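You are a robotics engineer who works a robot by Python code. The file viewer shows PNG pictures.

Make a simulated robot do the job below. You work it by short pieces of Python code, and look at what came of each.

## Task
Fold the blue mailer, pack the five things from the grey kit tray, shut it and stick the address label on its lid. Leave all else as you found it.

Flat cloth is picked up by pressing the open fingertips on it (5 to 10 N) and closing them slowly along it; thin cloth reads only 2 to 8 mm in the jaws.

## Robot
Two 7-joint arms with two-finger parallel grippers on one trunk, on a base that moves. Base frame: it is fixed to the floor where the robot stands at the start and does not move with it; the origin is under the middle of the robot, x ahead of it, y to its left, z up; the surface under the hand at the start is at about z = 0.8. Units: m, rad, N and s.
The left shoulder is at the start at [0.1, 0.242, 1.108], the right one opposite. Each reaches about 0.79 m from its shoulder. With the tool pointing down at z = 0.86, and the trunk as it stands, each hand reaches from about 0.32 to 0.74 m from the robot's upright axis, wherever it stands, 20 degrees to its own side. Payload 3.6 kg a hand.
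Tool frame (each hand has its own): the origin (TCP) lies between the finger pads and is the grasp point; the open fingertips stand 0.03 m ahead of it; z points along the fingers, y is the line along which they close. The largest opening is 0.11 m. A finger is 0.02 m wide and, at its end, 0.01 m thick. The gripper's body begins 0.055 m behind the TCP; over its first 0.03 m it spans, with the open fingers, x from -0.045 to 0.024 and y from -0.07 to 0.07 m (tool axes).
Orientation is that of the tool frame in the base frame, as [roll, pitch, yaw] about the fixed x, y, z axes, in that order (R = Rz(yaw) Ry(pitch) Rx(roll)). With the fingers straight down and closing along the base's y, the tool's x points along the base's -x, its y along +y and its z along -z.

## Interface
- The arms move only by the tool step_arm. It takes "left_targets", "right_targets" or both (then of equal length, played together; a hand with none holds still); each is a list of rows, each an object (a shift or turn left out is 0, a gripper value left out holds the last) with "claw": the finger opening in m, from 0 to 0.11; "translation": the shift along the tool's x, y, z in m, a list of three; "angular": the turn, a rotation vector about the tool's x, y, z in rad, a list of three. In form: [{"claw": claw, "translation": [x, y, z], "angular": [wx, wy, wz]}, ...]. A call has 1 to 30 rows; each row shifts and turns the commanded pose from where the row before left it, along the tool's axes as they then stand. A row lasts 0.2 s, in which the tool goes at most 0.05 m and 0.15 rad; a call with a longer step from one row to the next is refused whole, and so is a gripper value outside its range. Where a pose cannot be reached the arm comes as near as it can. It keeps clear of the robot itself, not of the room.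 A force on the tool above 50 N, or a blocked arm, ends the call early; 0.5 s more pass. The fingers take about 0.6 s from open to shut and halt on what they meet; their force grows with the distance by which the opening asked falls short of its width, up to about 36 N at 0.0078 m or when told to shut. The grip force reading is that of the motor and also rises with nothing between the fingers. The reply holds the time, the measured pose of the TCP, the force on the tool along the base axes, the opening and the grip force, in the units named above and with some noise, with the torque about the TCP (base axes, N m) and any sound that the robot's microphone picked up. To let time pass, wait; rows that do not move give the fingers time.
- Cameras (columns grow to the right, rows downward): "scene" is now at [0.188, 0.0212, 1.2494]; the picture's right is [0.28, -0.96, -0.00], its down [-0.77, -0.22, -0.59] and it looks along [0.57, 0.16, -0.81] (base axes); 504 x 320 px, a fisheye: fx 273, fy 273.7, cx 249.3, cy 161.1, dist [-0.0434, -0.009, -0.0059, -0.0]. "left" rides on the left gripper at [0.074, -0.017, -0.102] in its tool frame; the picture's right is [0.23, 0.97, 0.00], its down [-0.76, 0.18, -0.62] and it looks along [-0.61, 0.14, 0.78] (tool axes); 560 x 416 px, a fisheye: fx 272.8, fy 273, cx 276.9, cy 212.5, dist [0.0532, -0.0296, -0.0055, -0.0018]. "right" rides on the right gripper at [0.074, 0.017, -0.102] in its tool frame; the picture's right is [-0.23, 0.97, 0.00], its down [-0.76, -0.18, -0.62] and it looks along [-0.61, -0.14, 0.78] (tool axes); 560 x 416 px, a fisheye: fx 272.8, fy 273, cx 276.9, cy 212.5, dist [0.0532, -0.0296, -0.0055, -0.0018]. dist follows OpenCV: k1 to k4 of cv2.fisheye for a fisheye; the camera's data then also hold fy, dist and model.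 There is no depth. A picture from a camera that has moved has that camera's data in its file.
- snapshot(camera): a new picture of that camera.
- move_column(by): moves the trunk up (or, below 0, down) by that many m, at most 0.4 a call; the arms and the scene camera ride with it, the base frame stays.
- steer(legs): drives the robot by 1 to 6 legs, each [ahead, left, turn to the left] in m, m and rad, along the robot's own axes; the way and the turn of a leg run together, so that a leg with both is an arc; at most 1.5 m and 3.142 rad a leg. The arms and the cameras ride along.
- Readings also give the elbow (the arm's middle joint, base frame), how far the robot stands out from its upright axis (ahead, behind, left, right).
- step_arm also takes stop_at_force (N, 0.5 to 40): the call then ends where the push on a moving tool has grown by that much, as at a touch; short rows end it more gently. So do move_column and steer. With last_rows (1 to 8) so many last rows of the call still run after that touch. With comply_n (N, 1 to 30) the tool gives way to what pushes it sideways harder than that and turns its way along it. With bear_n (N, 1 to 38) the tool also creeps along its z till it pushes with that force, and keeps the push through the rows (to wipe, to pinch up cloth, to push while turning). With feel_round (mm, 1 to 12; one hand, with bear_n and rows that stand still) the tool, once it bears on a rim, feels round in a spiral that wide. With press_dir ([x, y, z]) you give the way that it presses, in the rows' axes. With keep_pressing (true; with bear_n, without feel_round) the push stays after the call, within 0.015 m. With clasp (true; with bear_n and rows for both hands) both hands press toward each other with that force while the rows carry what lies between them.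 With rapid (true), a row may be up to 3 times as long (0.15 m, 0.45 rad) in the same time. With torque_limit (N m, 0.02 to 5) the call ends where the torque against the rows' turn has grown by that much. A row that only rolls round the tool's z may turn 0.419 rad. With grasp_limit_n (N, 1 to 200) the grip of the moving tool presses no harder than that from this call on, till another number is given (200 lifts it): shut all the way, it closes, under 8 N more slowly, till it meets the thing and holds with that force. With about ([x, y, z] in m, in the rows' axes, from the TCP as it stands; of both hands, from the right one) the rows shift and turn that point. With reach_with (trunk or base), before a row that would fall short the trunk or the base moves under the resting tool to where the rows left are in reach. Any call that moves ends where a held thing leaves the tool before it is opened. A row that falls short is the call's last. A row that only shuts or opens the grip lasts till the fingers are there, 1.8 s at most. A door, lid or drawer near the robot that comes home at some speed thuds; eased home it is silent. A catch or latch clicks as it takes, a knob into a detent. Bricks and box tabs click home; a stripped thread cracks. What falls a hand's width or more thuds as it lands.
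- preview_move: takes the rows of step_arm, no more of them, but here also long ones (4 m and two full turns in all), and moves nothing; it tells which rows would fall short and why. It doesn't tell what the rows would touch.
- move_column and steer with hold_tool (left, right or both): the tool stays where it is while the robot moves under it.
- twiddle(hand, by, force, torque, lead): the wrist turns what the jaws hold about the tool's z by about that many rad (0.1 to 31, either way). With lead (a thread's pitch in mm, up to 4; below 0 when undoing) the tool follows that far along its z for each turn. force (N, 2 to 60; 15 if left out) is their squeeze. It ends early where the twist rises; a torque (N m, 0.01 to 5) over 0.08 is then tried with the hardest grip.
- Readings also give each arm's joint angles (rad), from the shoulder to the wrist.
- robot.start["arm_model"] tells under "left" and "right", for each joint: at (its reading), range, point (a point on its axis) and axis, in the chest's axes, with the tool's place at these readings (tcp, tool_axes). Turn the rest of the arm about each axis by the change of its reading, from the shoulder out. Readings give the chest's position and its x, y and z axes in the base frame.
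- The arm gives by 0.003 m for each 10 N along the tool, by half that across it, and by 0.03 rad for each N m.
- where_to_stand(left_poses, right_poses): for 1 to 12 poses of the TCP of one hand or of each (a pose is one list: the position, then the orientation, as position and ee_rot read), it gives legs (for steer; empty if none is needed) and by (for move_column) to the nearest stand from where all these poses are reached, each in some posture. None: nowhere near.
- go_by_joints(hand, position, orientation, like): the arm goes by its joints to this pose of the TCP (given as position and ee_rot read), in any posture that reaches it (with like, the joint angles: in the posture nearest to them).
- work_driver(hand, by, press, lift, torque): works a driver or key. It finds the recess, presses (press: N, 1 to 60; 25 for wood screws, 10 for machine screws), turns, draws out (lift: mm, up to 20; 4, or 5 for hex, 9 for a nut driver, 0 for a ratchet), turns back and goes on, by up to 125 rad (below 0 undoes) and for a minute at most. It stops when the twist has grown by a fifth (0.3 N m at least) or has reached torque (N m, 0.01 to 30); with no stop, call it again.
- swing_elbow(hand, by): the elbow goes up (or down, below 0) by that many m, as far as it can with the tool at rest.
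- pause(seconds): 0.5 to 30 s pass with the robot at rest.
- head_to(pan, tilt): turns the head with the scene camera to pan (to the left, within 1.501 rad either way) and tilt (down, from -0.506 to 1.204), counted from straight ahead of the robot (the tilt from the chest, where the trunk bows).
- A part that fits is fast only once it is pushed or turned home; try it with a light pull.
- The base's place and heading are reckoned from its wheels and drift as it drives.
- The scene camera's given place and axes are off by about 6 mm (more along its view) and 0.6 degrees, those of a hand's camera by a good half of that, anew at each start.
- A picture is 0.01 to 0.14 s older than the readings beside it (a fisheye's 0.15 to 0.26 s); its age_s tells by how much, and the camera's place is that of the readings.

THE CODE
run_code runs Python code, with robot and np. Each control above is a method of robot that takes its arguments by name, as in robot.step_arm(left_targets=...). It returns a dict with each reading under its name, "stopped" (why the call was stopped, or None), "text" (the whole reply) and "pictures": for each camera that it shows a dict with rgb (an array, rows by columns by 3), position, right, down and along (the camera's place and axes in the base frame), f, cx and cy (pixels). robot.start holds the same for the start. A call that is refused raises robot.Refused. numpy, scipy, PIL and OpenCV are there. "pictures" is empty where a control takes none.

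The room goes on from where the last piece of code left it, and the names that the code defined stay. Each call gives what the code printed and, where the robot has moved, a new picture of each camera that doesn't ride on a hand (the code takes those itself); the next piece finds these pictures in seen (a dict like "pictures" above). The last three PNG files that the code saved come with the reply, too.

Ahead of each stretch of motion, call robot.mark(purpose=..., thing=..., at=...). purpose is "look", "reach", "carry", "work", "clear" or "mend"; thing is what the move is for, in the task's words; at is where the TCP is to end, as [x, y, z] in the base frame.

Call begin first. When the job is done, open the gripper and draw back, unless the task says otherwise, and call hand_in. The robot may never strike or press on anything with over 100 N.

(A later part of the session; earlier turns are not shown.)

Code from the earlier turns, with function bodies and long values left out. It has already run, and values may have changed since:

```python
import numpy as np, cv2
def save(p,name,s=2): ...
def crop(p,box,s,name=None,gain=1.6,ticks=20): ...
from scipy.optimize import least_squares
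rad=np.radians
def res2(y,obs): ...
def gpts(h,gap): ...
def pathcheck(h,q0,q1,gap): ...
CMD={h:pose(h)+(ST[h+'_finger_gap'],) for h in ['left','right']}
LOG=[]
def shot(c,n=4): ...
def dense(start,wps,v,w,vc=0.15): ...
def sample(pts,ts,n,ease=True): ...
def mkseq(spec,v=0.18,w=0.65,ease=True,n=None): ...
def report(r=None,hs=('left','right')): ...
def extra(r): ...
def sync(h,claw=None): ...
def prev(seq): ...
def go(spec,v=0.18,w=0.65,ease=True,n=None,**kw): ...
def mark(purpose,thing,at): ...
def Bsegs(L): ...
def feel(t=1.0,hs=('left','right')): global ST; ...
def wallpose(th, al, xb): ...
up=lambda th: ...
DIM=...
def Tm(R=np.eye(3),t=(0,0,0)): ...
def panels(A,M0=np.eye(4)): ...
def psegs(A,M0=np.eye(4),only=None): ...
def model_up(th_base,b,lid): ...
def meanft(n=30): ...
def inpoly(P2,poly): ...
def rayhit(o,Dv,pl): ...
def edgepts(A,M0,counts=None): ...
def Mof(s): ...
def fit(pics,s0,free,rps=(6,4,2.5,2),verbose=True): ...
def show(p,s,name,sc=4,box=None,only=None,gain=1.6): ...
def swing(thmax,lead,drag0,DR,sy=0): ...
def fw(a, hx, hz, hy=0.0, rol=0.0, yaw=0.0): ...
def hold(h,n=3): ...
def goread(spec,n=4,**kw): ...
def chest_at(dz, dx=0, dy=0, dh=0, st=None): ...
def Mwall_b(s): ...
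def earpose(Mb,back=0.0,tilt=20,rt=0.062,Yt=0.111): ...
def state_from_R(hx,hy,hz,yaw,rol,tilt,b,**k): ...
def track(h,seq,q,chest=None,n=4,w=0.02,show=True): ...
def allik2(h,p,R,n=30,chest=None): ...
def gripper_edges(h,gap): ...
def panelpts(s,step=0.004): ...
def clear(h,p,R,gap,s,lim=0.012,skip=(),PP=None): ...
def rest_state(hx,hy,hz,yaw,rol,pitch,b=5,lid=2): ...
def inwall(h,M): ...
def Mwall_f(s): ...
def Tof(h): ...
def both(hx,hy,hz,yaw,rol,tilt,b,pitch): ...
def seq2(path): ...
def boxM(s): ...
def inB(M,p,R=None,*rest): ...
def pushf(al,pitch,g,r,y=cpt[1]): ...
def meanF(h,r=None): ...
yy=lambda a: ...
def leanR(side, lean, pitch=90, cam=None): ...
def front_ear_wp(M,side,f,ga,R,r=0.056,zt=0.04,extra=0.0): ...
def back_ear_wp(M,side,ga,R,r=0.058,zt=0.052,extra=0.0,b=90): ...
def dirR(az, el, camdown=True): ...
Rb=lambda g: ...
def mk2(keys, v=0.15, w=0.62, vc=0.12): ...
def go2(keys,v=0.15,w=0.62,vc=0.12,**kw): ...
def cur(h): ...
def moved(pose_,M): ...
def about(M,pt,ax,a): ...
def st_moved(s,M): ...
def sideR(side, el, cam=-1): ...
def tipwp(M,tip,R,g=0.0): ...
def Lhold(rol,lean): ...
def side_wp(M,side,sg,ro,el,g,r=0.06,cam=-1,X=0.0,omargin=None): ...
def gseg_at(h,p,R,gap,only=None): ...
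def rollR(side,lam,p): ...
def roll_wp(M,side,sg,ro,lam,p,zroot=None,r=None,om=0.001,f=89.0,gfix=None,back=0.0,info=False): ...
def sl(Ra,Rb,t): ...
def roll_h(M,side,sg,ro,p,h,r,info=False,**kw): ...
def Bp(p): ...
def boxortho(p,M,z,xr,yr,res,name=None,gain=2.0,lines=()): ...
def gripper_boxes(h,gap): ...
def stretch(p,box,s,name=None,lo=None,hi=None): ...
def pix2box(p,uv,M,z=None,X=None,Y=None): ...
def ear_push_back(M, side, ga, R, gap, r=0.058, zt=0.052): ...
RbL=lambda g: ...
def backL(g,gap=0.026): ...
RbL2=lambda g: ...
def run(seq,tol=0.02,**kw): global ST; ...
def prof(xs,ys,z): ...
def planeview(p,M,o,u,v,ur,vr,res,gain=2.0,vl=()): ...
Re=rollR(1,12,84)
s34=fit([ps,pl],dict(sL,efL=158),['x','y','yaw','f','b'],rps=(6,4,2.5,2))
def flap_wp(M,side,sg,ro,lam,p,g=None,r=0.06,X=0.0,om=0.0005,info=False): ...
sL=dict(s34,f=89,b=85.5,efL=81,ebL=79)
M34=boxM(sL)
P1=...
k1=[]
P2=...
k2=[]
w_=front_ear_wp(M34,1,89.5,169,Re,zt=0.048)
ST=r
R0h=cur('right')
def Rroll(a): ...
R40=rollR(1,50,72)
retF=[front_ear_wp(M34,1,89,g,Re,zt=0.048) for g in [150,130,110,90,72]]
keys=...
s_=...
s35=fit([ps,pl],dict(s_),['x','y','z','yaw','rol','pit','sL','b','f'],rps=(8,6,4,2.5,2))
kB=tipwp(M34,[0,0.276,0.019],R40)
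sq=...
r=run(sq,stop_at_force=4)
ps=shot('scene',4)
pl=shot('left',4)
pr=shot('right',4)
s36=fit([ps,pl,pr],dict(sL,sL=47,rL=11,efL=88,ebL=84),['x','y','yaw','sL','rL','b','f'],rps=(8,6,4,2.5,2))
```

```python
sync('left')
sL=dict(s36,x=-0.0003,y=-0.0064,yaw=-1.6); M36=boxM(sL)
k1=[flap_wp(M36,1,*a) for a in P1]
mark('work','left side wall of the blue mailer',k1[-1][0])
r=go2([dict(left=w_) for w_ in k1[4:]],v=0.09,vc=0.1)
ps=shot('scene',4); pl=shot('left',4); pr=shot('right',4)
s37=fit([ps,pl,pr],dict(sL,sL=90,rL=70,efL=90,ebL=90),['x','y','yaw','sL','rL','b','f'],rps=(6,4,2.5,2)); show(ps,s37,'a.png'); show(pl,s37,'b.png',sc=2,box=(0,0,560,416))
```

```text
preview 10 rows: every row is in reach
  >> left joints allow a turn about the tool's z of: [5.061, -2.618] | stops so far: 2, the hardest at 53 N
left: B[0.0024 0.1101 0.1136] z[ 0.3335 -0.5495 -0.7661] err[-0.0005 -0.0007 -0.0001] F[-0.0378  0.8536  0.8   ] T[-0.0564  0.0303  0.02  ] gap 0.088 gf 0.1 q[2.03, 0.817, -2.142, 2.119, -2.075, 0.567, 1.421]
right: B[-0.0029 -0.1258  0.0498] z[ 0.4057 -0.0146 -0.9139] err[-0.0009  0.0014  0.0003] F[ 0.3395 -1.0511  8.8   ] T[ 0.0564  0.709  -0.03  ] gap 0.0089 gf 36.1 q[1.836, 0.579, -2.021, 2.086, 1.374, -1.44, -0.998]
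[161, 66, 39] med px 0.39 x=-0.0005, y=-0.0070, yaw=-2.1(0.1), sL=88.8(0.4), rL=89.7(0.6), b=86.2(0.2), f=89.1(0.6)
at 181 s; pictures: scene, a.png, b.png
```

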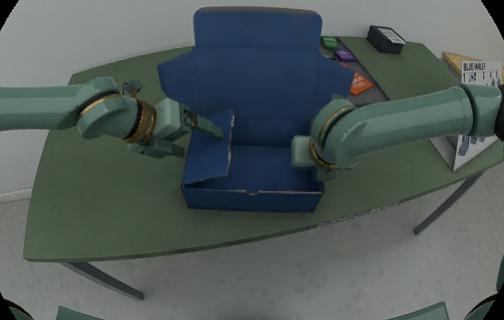

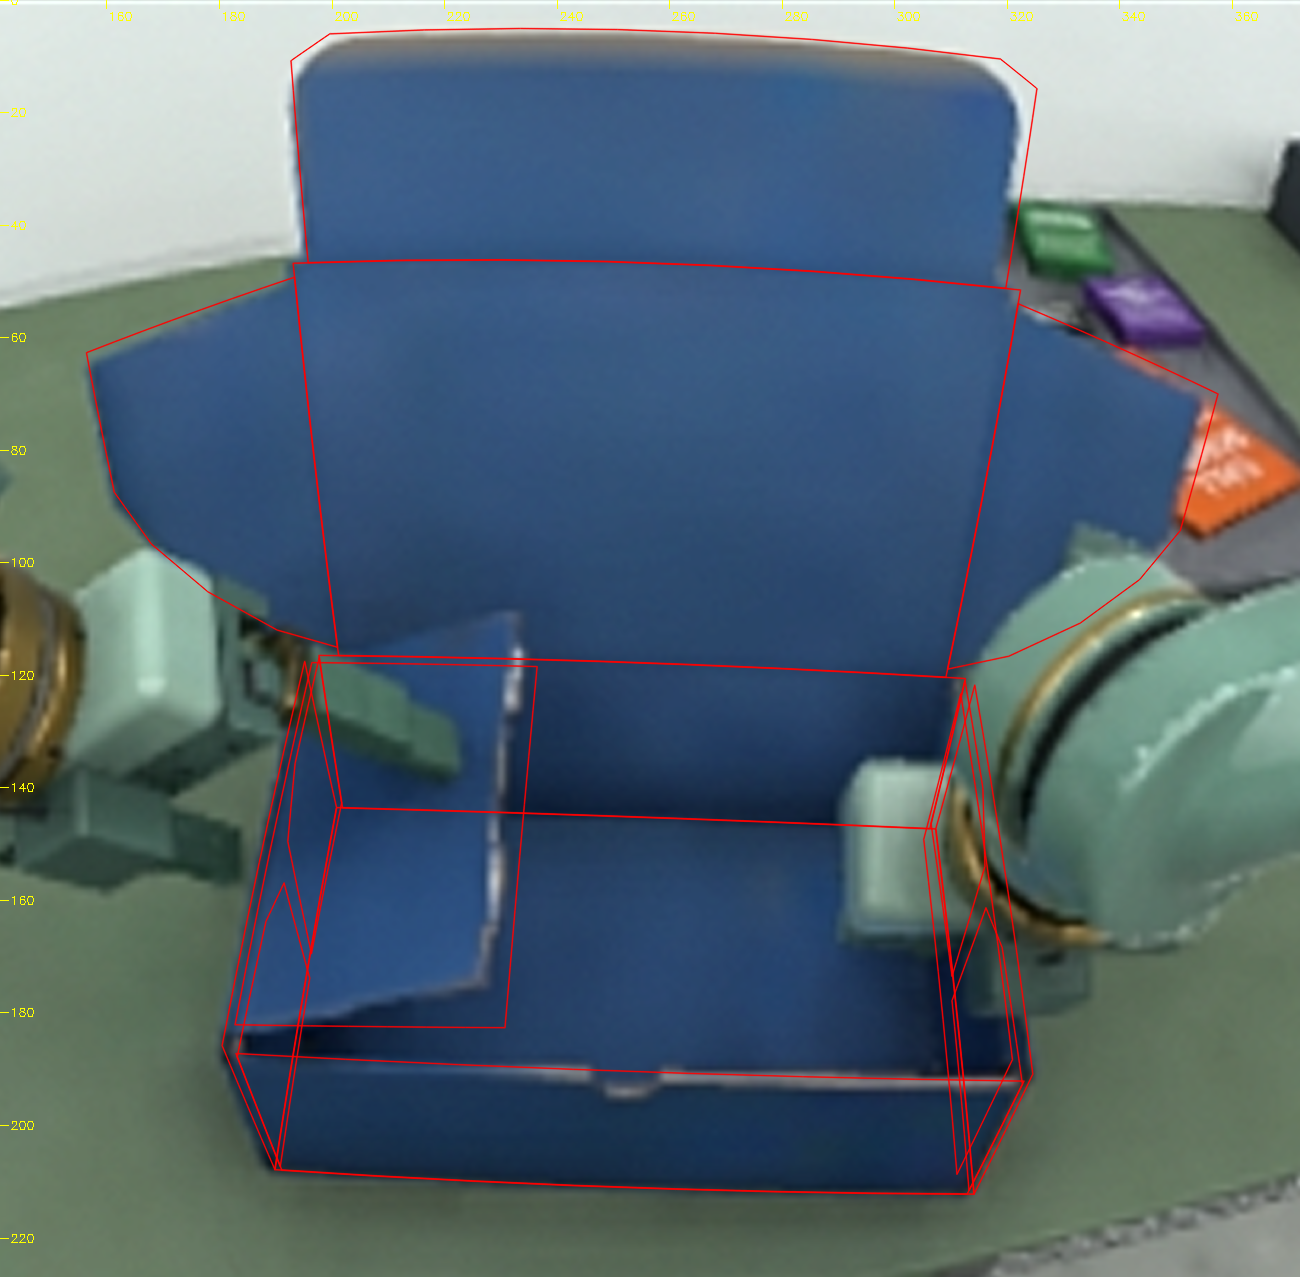

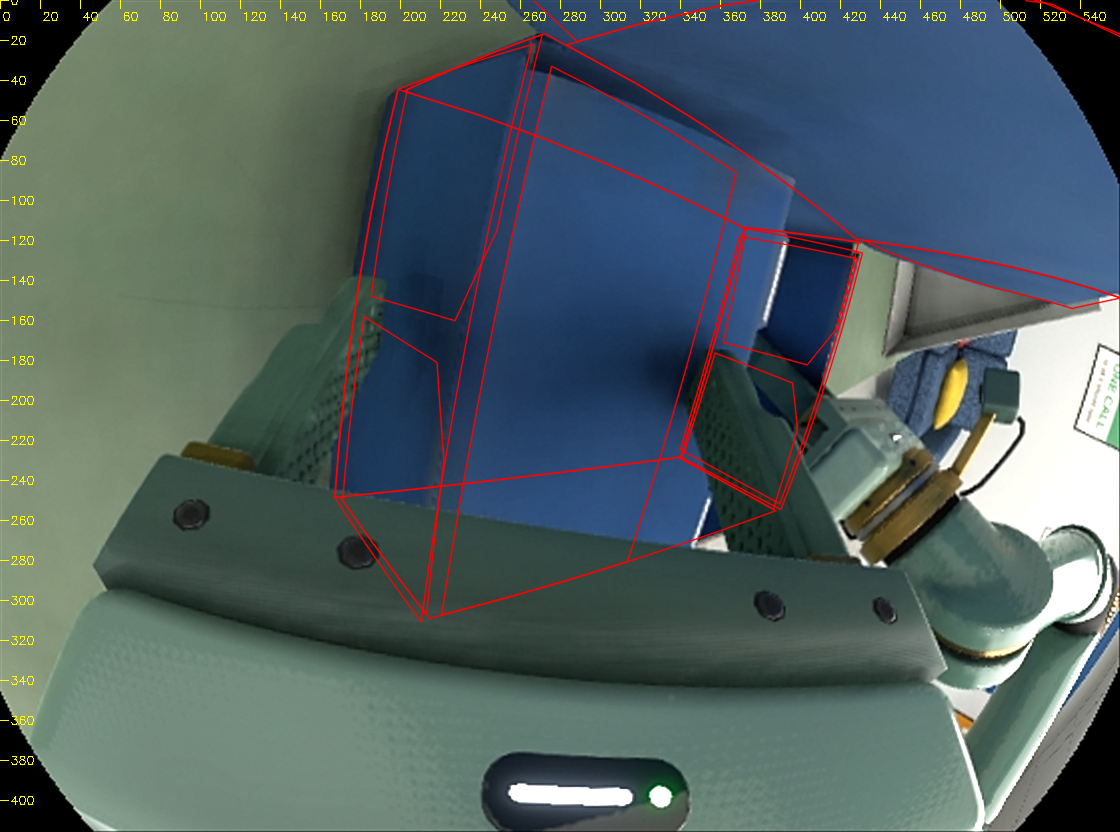

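```python
M37=boxM(dict(s37,x=-0.0004,y=-0.0062,yaw=-1.8))
k2=[flap_wp(M37,1,*a[:4],r=a[4],om=0.0015,X=0.002) for a in P2]
mark('work','left inner wall of the blue mailer',k2[-1][0])
sq=mk2([dict(left=w_) for w_ in k2],v=0.025,w=0.3,vc=0.04)
assert prev(sq)
r=run(sq,stop_at_force=8); report()
ps=shot('scene',4); pl=shot('left',8); pr=shot('right',16)
save(pl,'b.png',2); crop(pr,(0,150,110,340),6,'a.png',gain=3.5); crop(ps,(150,90,260,220),8,'c.png',gain=2.2)
```

```text
preview 16 rows: every row is in reach
  >> left joints allow a turn about the tool's z of: [5.061, -2.618] | stops so far: 2, the hardest at 53 N | stopped in row 7 (left hand): the force on the tool changed by as much as was asked; the commanded pose now lies on the row's line, as far along as the tool got
STOPPED stopped in row 7 (left hand): the force on the tool changed by as much as was asked; the commanded pose now lies on the row's line, as far along as the tool got
left: B[0.0054 0.1034 0.0949] z[ 0.336  -0.4847 -0.8076] err[0. 0. 0.] F[ 0.5304  2.8353 -0.3   ] T[ 0.0419 -0.0473  0.02  ] gap 0.0701 gf 2.2 q[2.019, 0.737, -2.159, 2.094, -2.175, 0.637, 1.485]
right: B[-0.0035 -0.1261  0.0491] z[ 0.4038 -0.0165 -0.9147] err[-0.0015  0.0011 -0.0004] F[-0.2544 -2.7176 -0.2   ] T[ 0.0196 -0.046   0.17  ] gap 0.0089 gf 36.0 q[1.838, 0.581, -2.021, 2.086, 1.379, -1.442, -1.0]
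at 183 s; pictures: scene, b.png, a.png, c.png
```

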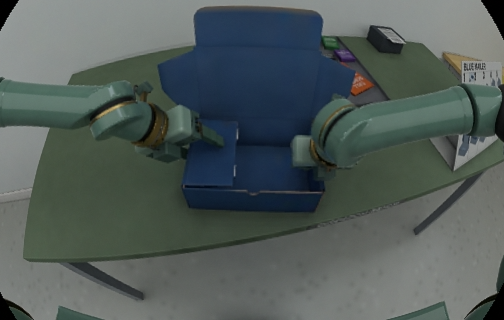

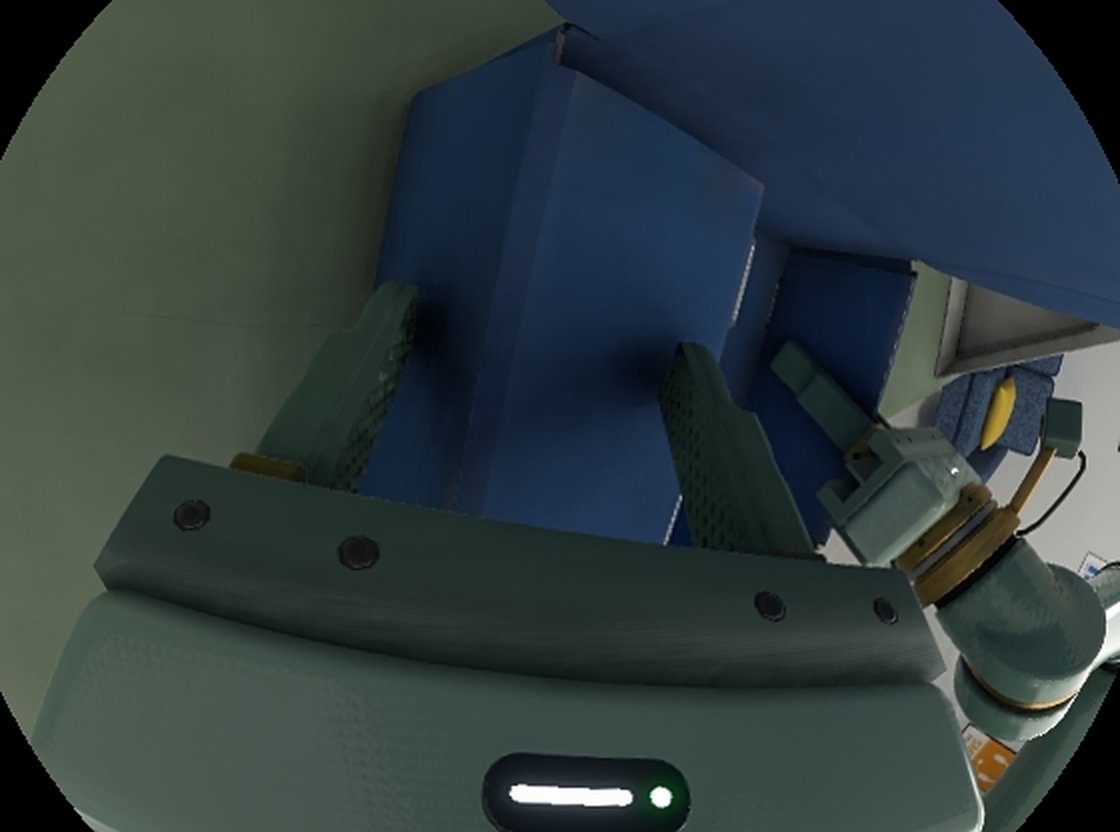

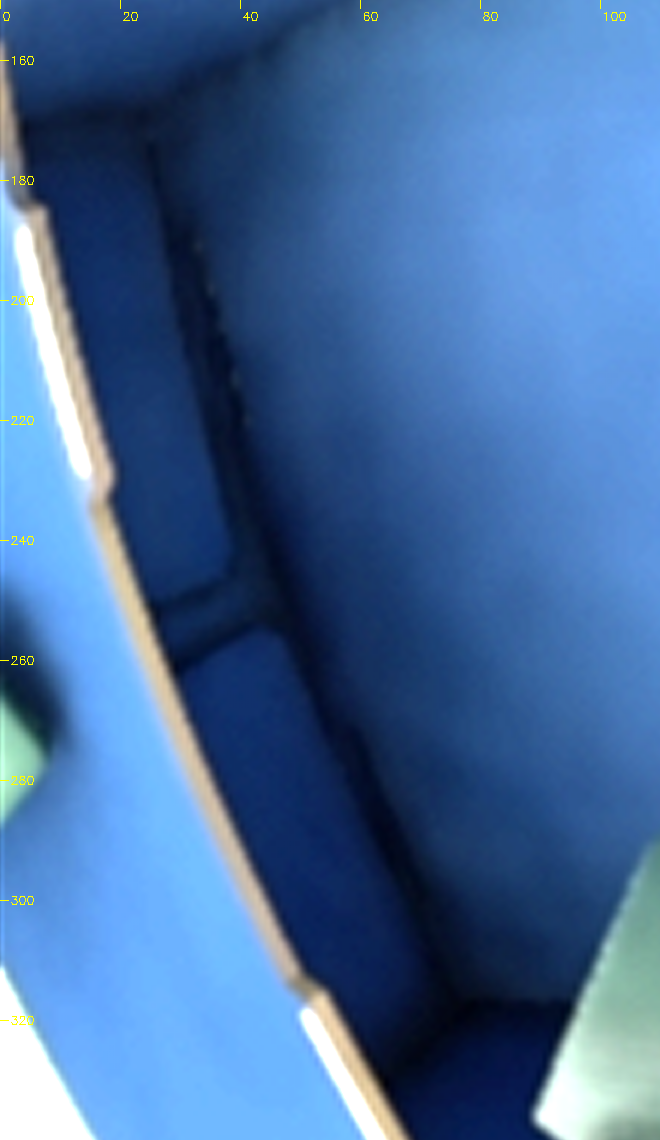

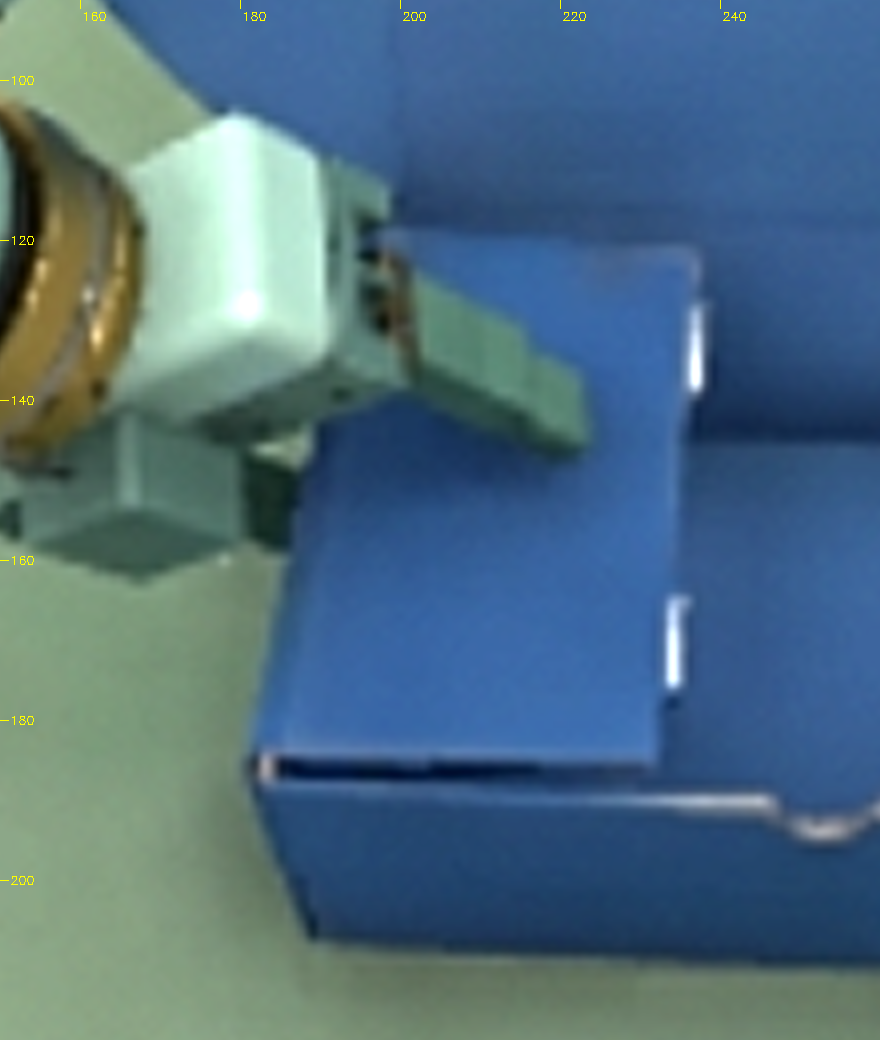

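```python
CMD['left']=(CMD['left'][0],CMD['left'][1],0.0701)
sync('right')
p,R=cur('left')[:2]; pb=M37[:3,:3].T@(p-M37[:3,3]); Rb_=M37[:3,:3].T@R
for s_ in (1,-1):
    F=np.array([pb+Rb_@[x,s_*(0.0701/2+y),0.03] for x in(-.01,.01) for y in(0,.011)]); print(np.round(F,4))
s38=fit([ps,pl,pr],dict(s37,sL=89,rL=98),['x','y','yaw','sL','b'],rps=(4,2.5,2)); show(pl,s38,'b.png',sc=2,box=(0,0,560,416))
print(LOG[-1][-900:])
```

```text
[[0.0034 0.0636 0.0828]
 [0.0033 0.0541 0.0884]
 [0.0221 0.067  0.0889]
 [0.022  0.0575 0.0945]]
[[0.0037 0.1241 0.0474]
 [0.0037 0.1336 0.0419]
 [0.0224 0.1275 0.0535]
 [0.0224 0.137  0.048 ]]
[159, 67, 38] med px 0.47 x=-0.0003, y=-0.0069, yaw=-2.1(0.1), sL=89.4(0.4), b=86.3(0.2)
.485]
left_elbow: [0.5043, 0.8549, 1.1756]
right_position: [0.4226, 0.2752, 0.8483]
right_ee_rot: [3.14, -0.416, -0.44]
right_wrist_force: [-1.3, -2.4, -0.2]
right_torque: [0.0, -0.05, 0.17]
right_finger_gap: 0.0089
right_grasp_force: 36.0
right_joint angles: [1.838, 0.581, -2.021, 2.086, 1.379, -1.442, -1.0]
right_elbow: [0.2132, 0.0809, 1.136]
left joints allow a turn about the tool's z of: [5.061, -2.618]
trunk travel left (down, up): [-0.247, 0.516]
robot x, y, heading: [0.0288, 0.5865, -0.4]
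stands out: [0.55, 0.293, 0.507, 0.462]
chest position: [0.0941, 0.5555, 1.1351]
chest axes: [[0.9026, -0.3817, -0.1991], [0.3896, 0.921, 0.0], [0.1834, -0.0776, 0.98]]
head pan, tilt: [-0.002, 0.948]
stops so far: 2, the hardest at 53 N
stopped in row 7 (left hand): the force on the tool changed by as much as was asked; the commanded pose now lies on the row's line, as far along as the tool got
at 183 s; pictures: b.png
```

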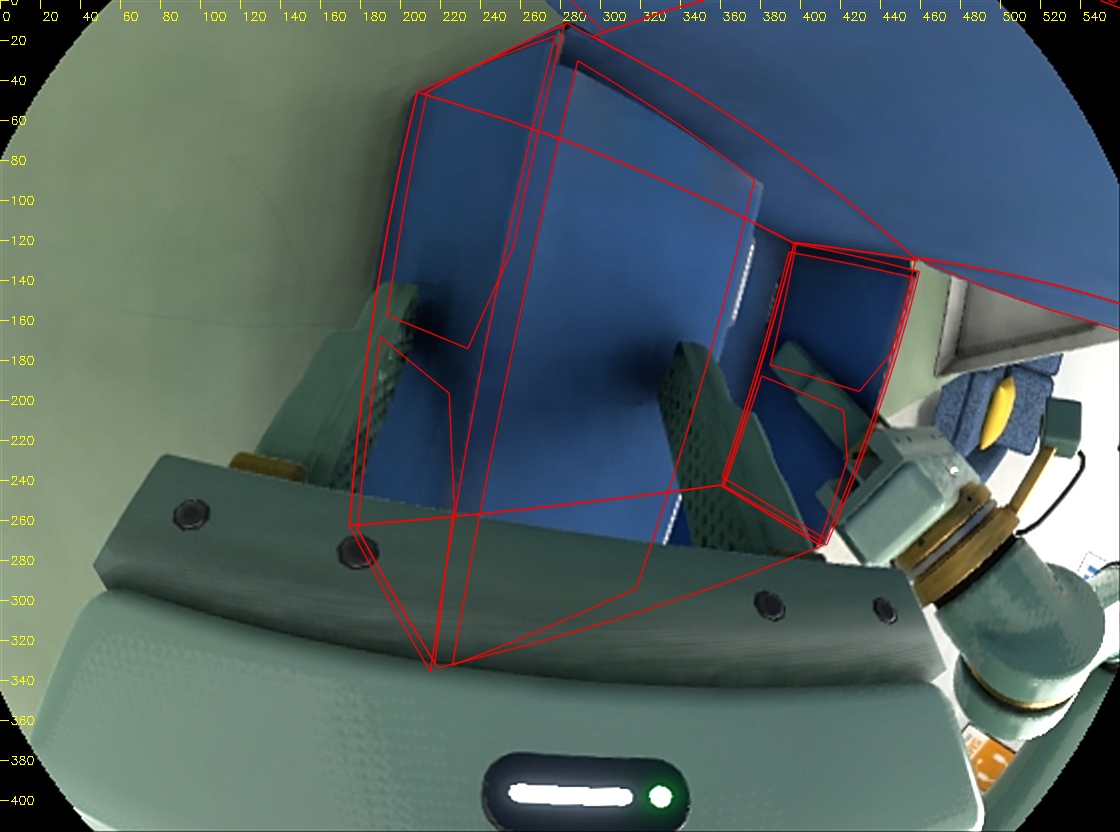

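```python
P2b=[(88,104,28,69.5,0.058,0.002),(87,118,23,69,0.058,0.0015),(86,135,18,68,0.059,0.001),(85,155,12,68,0.06,0.001),(85,168,6,68,0.061,0.001),(86,176,1,68,0.062,0.001)]
k2=[flap_wp(M37,1,*a[:4],r=a[4],om=a[5],X=0.002,info=True) for a in P2b]
sq=mk2([dict(left=w_) for w_ in k2],v=0.022,w=0.25,vc=0.03)
assert prev(sq)
r=run(sq,stop_at_force=12); report()
ps=shot('scene',4); pl=shot('left',8); pr=shot('right',16)
save(pl,'b.png',2); crop(pr,(0,150,110,340),6,'a.png',gain=3.5); crop(ps,(150,90,260,220),8,'c.png',gain=2.2)
```

```text
sg88 ro104 lam28 p69.5: tcp[0.002  0.1104 0.088 ] g0.0718 outer h0.043 gap0.0020 low0.038 sg87 ro118 lam23 p69: tcp[0.002  0.1104 0.0805] g0.0634 outer h0.039 gap0.0015 low0.035 sg86 ro135 lam18 p68: tcp[0.002  0.1121 0.0707] g0.0519 outer h0.033 gap0.0010 low0.029 sg85 ro155 lam12 p68: tcp[0.002  0.1166 0.0614] g0.0348 outer h0.027 gap0.0010 low0.025 sg85 ro168 lam6 p68: tcp[0.002  0.1192 0.0571] g0.0220 outer h0.025 gap0.0010 low0.023 sg86 ro176 lam1 p68: tcp[0.002  0.1202 0.0546] g0.0141 outer h0.031 gap0.0010 low0.023 preview 13 rows: every row is in reach
  >> left joints allow a turn about the tool's z of: [4.887, -2.269] | stops so far: 2, the hardest at 53 N | stopped in row 10 (left hand): the force on the tool changed by as much as was asked; the commanded pose now lies on the row's line, as far along as the tool got
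STOPPED stopped in row 10 (left hand): the force on the tool changed by as much as was asked; the commanded pose now lies on the row's line, as far along as the tool got
left: B[0.0067 0.11   0.0651] z[ 0.3732 -0.1878 -0.9086] err[0. 0. 0.] F[ 0.3464  2.7568 -0.1   ] T[ 0.0762 -0.0001  0.03  ] gap 0.0258 gf 3.9 q[2.079, 0.52, -2.253, 2.07, -2.328, 0.937, 1.536]
right: B[-0.0018 -0.1273  0.0494] z[ 0.3981 -0.0197 -0.9171] err[ 0.0017 -0.0011  0.0003] F[ 0.7317 -1.9709  1.6   ] T[-0.0095 -0.1562  0.12  ] gap 0.0089 gf 36.3 q[1.845, 0.583, -2.021, 2.089, 1.391, -1.447, -1.0]
at 186 s; pictures: scene, b.png, a.png, c.png
```

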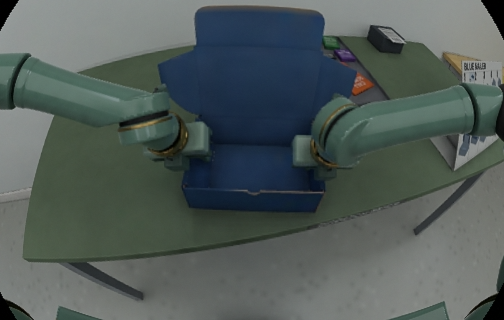

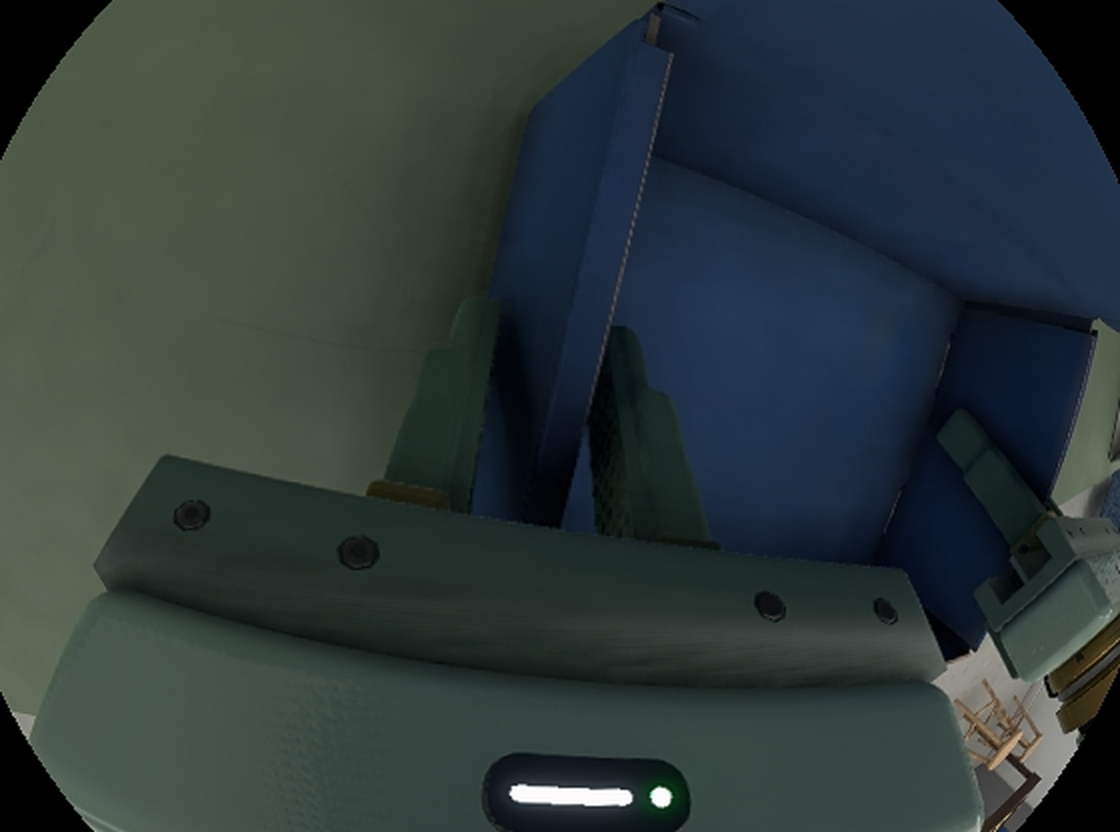

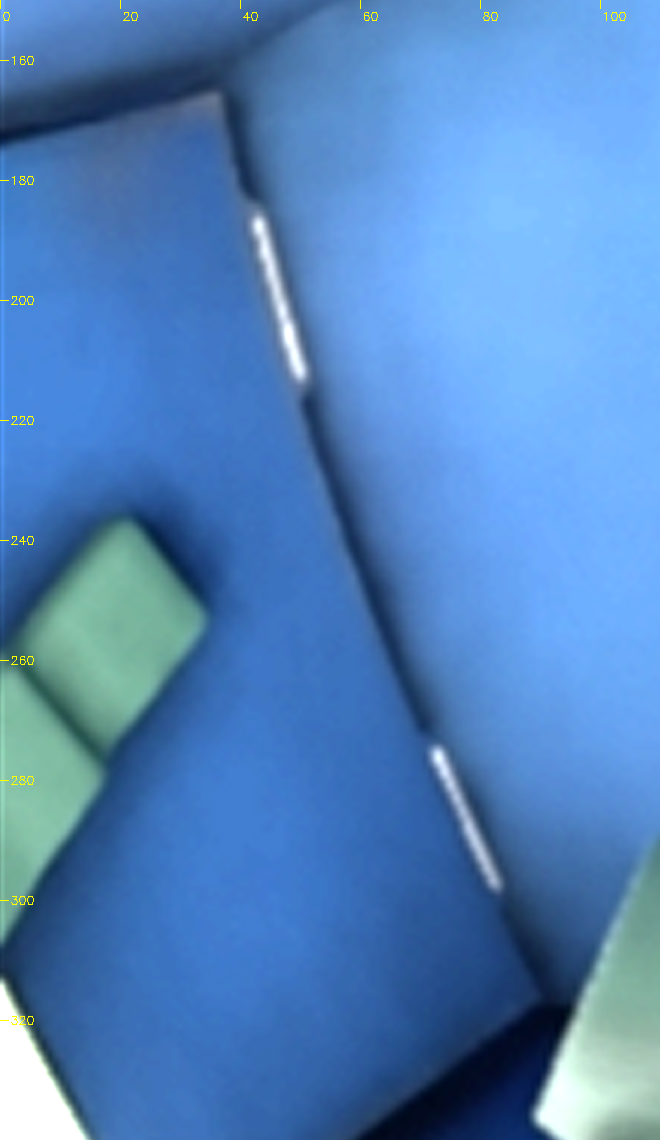

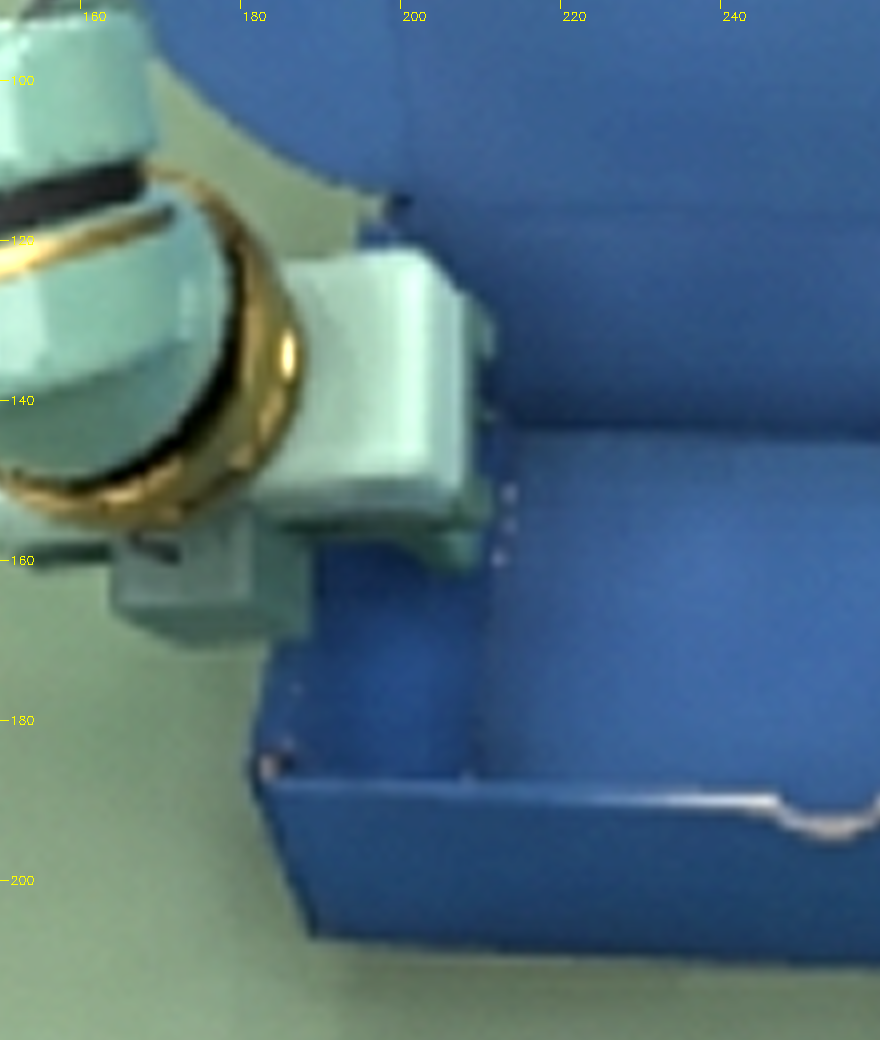

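```python
CMD['left']=(CMD['left'][0],CMD['left'][1],0.0258)
p,R=cur('left')[:2]; pb=M37[:3,:3].T@(p-M37[:3,3]); Rb_=M37[:3,:3].T@R
Fo=np.array([pb+Rb_@[x,-(0.0258/2),0.03] for x in(-.01,.01)]); print(np.round(Fo,4))
Yo=Fo[:,1].min()+0.0008; Yc=Yo-0.0045; print(Yo,Yc)
Mw=boxM(dict(s37,x=-0.0004,y=-0.0062,yaw=-2.0))
f1=inB(Mw,[0.002,Yc-0.002,0.0575],rollR(1,5,68),0.02); f2=inB(Mw,[0.002,Yc-0.0005,0.0545],rollR(1,0,68),0.013)
sq=mk2([dict(left=f1),dict(left=f2)],v=0.015,w=0.2,vc=0.02); sq['left']+=[(sq['left'][-1][0],sq['left'][-1][1],0.0)]*3
mark('work','left inner wall of the blue mailer',f2[0])
r=run(sq,grasp_limit_n=200); report()
pl=shot('left',12); pr=shot('right',24)
crop(pl,(240,0,380,100),7,'b.png',gain=2.2); crop(pr,(0,150,110,340),6,'a.png',gain=3.5); prA=pr
```

```text
[[0.0056 0.123  0.0292]
 [0.0241 0.1245 0.0366]]
0.12381053829359652 0.11931053829359652
  >> left joints allow a turn about the tool's z of: [4.712, -2.094] | stops so far: 2, the hardest at 53 N
left: B[0.0037 0.1063 0.0658] z[ 0.3781 -0.043  -0.9248] err[-0.002  -0.0062  0.0088] F[ 1.4243 -3.8499 19.8   ] T[-0.9531  0.0936  0.08  ] gap 0.0221 gf 32.4 q[2.115, 0.391, -2.279, 2.035, -2.292, 1.068, 1.489]
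right: B[-0.0026 -0.1282  0.0496] z[ 0.3991 -0.0191 -0.9167] err[ 0.0009 -0.002   0.0005] F[ 0.798  -1.6165  1.7   ] T[ 0.0513  0.0327 -0.01  ] gap 0.0089 gf 36.0 q[1.845, 0.581, -2.021, 2.087, 1.393, -1.447, -1.004]
at 188 s; pictures: scene, b.png, a.png
```

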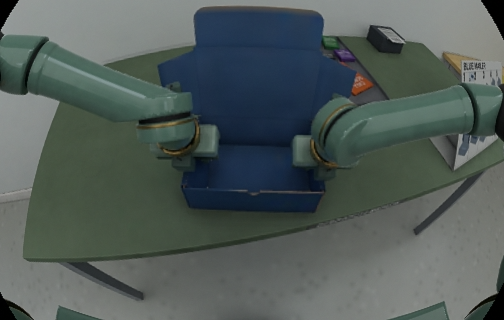

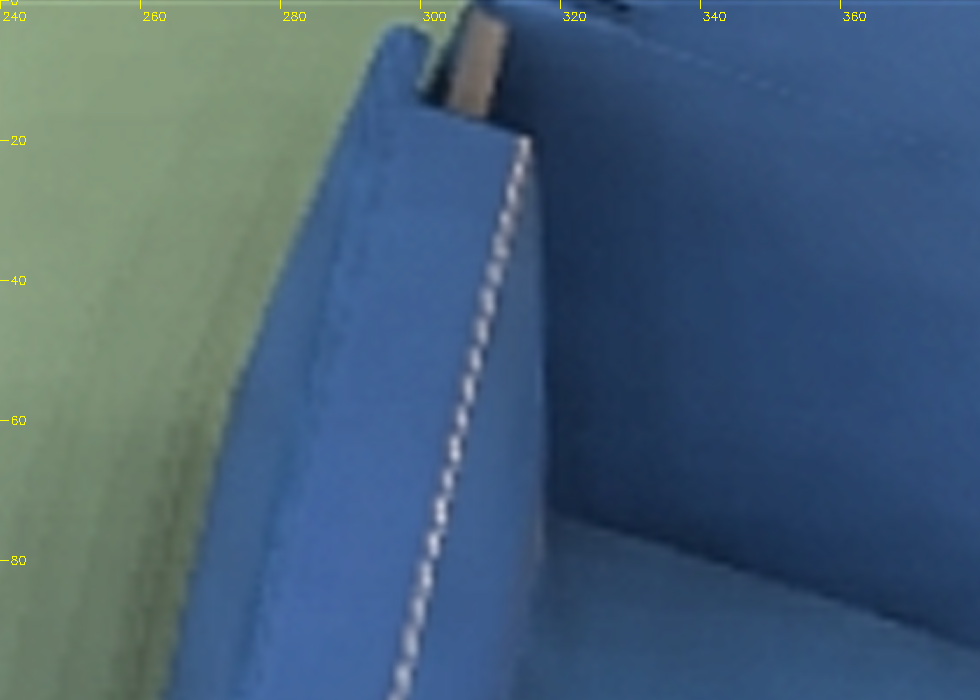

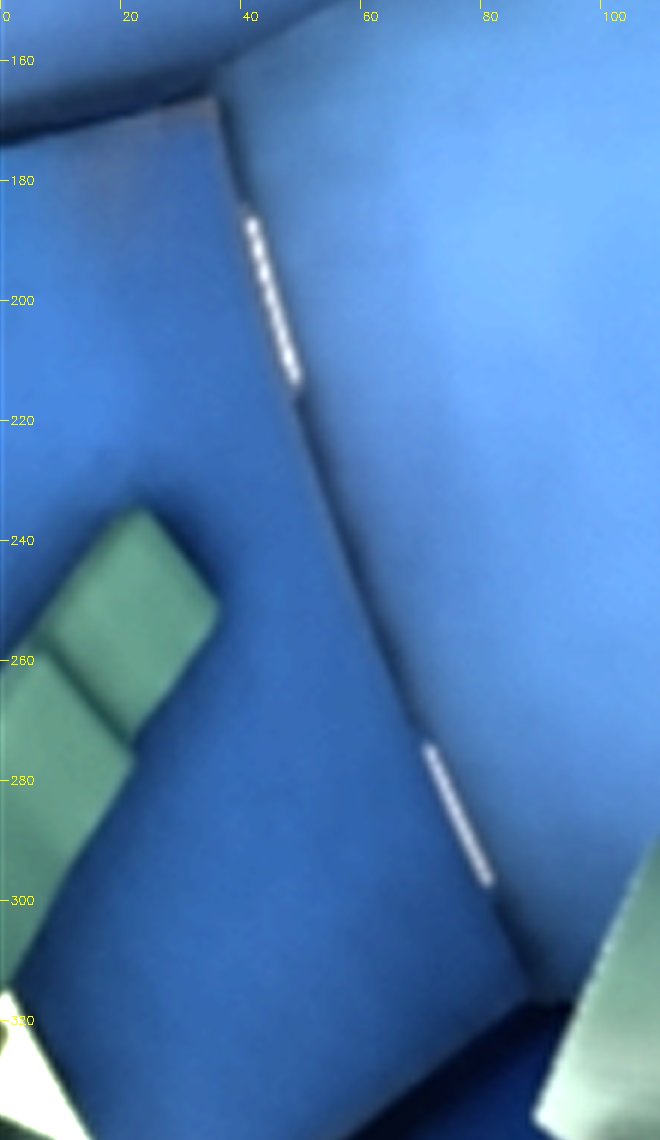

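```python
R68=rollR(1,0,68)
g1=inB(Mw,[0.002,0.1175,0.0635],R68,0.031); g2=inB(Mw,[0.002,0.1325,0.071],R68,0.031)
sq=mk2([dict(left=(g1[0],g1[1],0.031))],v=0.02,vc=0.2)
sq['left']=[(s_[0],s_[1],0.031) for s_ in sq['left']]
mark('mend','left inner wall of the blue mailer',g2[0])
r=run(sq); report(hs=['left'])
sq=mk2([dict(left=g2)],v=0.012); sq['left']+=[sq['left'][-1]]*2
r=run(sq,stop_at_force=16); report()
pl=shot('left',12); pr=shot('right',24)
crop(pl,(240,0,380,100),7,'b.png',gain=2.2); crop(pr,(0,150,110,340),6,'a.png',gain=3.5); prB=pr
```

```text
>> left joints allow a turn about the tool's z of: [4.712, -2.269] | stops so far: 2, the hardest at 53 N
left: B[0.0038 0.1094 0.0661] z[ 0.3688 -0.0134 -0.9294] err[-0.0019 -0.0018  0.0001] F[ 0.5735 -2.3646 -0.4   ] T[-0.0433  0.025   0.01  ] gap 0.0314 gf 1.7 q[2.131, 0.377, -2.286, 2.033, -2.265, 1.093, 1.461]
  >> left joints allow a turn about the tool's z of: [4.712, -2.269] | stops so far: 2, the hardest at 53 N
left: B[0.0046 0.121  0.0738] z[ 0.3699 -0.032  -0.9285] err[-0.0016 -0.0051  0.0003] F[ -0.1832 -14.102   -2.2   ] T[-0.3808  0.0007  0.    ] gap 0.033 gf 6.9 q[2.115, 0.438, -2.269, 2.051, -2.285, 1.101, 1.419]
right: B[-0.0031 -0.1238  0.0498] z[ 0.3988 -0.0037 -0.917 ] err[0.0004 0.0023 0.0007] F[ 0.2359 14.2332  1.1   ] T[ 0.4845  0.0109 -0.01  ] gap 0.0089 gf 36.0 q[1.827, 0.578, -2.018, 2.079, 1.374, -1.426, -1.004]
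at 191 s; pictures: scene, b.png, a.png
```

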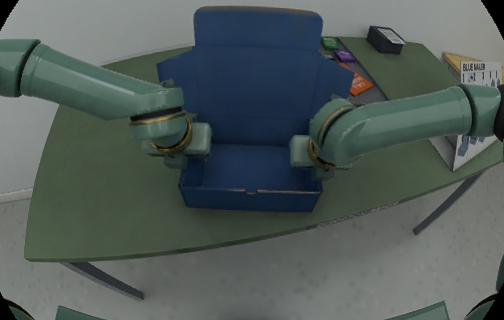

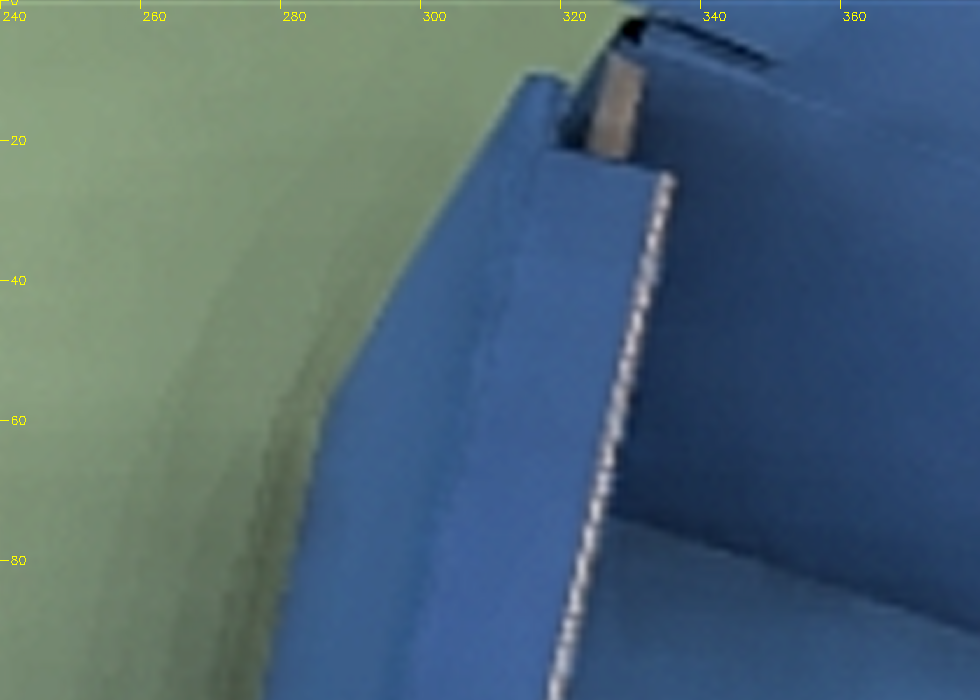

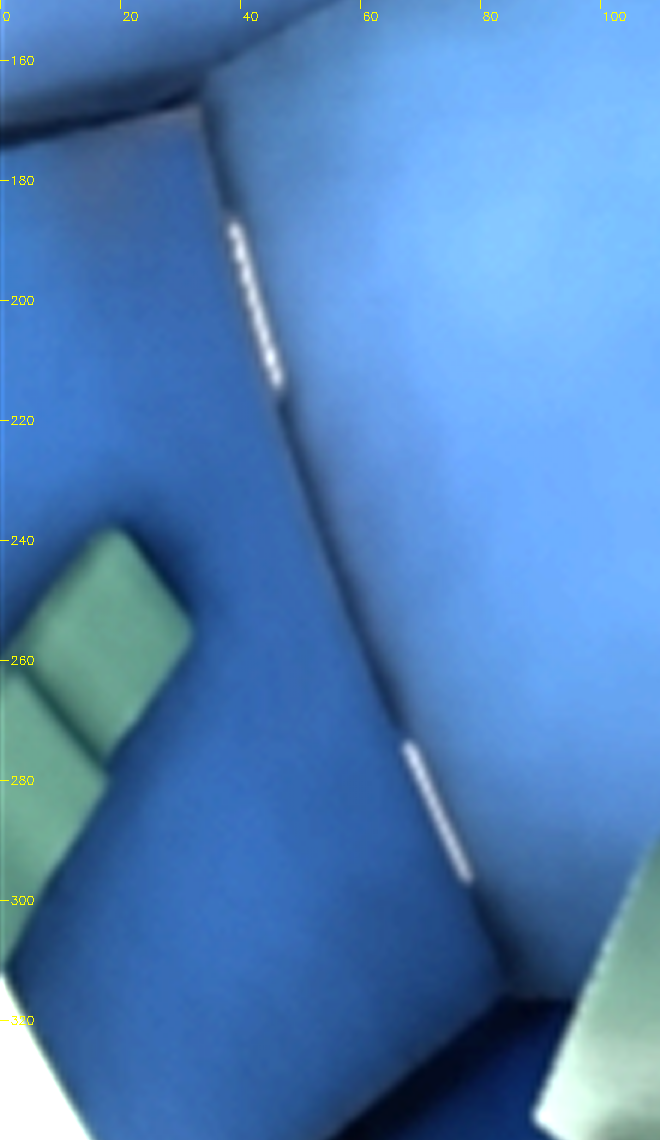

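```python
rc=cur('right'); rd=moved(rc,about(Mw,[0,-0.124,0],[1,0,0],-2.5)); rd=(rd[0]+np.array([0,0,-0.001]),rd[1],0.0)
g3=inB(Mw,[0.002,0.118,0.066],R68,0.031); g4=inB(Mw,[0.002,0.1165,0.0525],R68,0.031)
mark('work','left inner wall of the blue mailer',g2[0])
r=run(mk2([dict(left=g3,right=rc),dict(left=g4,right=rd)],v=0.03)); report()
g5=inB(Mw,[0.002,0.149,0.062],R68,0.031)
sq=mk2([dict(left=g5)],v=0.014); sq['left']+=[sq['left'][-1]]*2
r=run(sq,tol=0.03,stop_at_force=28); report()
pl=shot('left',12); pr=shot('right',24)
crop(pl,(240,0,380,100),7,'b.png',gain=2.2); crop(pr,(0,150,110,340),6,'a.png',gain=3.5); prC=pr
```

```text
>> left joints allow a turn about the tool's z of: [4.712, -2.094] | right joints allow a turn about the tool's z of: [4.014, -2.094] | stops so far: 2, the hardest at 53 N
left: B[0.003  0.1084 0.0565] z[ 0.3706 -0.015  -0.9287] err[-0.0027 -0.0018  0.0015] F[ 0.0892 -1.4839  0.5   ] T[-0.0184 -0.0078  0.03  ] gap 0.0315 gf 0.2 q[2.063, 0.384, -2.265, 2.014, -2.323, 1.122, 1.457]
right: B[-0.0027 -0.1251  0.0498] z[ 0.397  -0.0285 -0.9174] err[ 0.0007 -0.001   0.0019] F[-1.3027 -1.5339  3.8   ] T[ 0.9822  0.0166 -0.01  ] gap 0.009 gf 36.2 q[1.833, 0.564, -2.026, 2.07, 1.391, -1.449, -1.002]
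  >> left joints allow a turn about the tool's z of: [4.538, -2.269] | stops so far: 2, the hardest at 53 N
left: B[0.0054 0.136  0.0628] z[ 0.3695 -0.0182 -0.929 ] err[-0.0014 -0.0067 -0.0017] F[ -0.8815 -22.6619  -4.7   ] T[0.1983 0.0193 0.1   ] gap 0.0344 gf 11.3 q[2.094, 0.473, -2.288, 2.053, -2.32, 1.098, 1.401]
right: B[-0.0026 -0.1167  0.0521] z[ 0.399  -0.0229 -0.9167] err[0.0008 0.0074 0.0042] F[ 0.2633 22.0722  4.9   ] T[ 0.906   0.0167 -0.11  ] gap 0.009 gf 36.4 q[1.834, 0.545, -2.021, 2.066, 1.398, -1.452, -0.988]
at 196 s; pictures: scene, b.png, a.png
```

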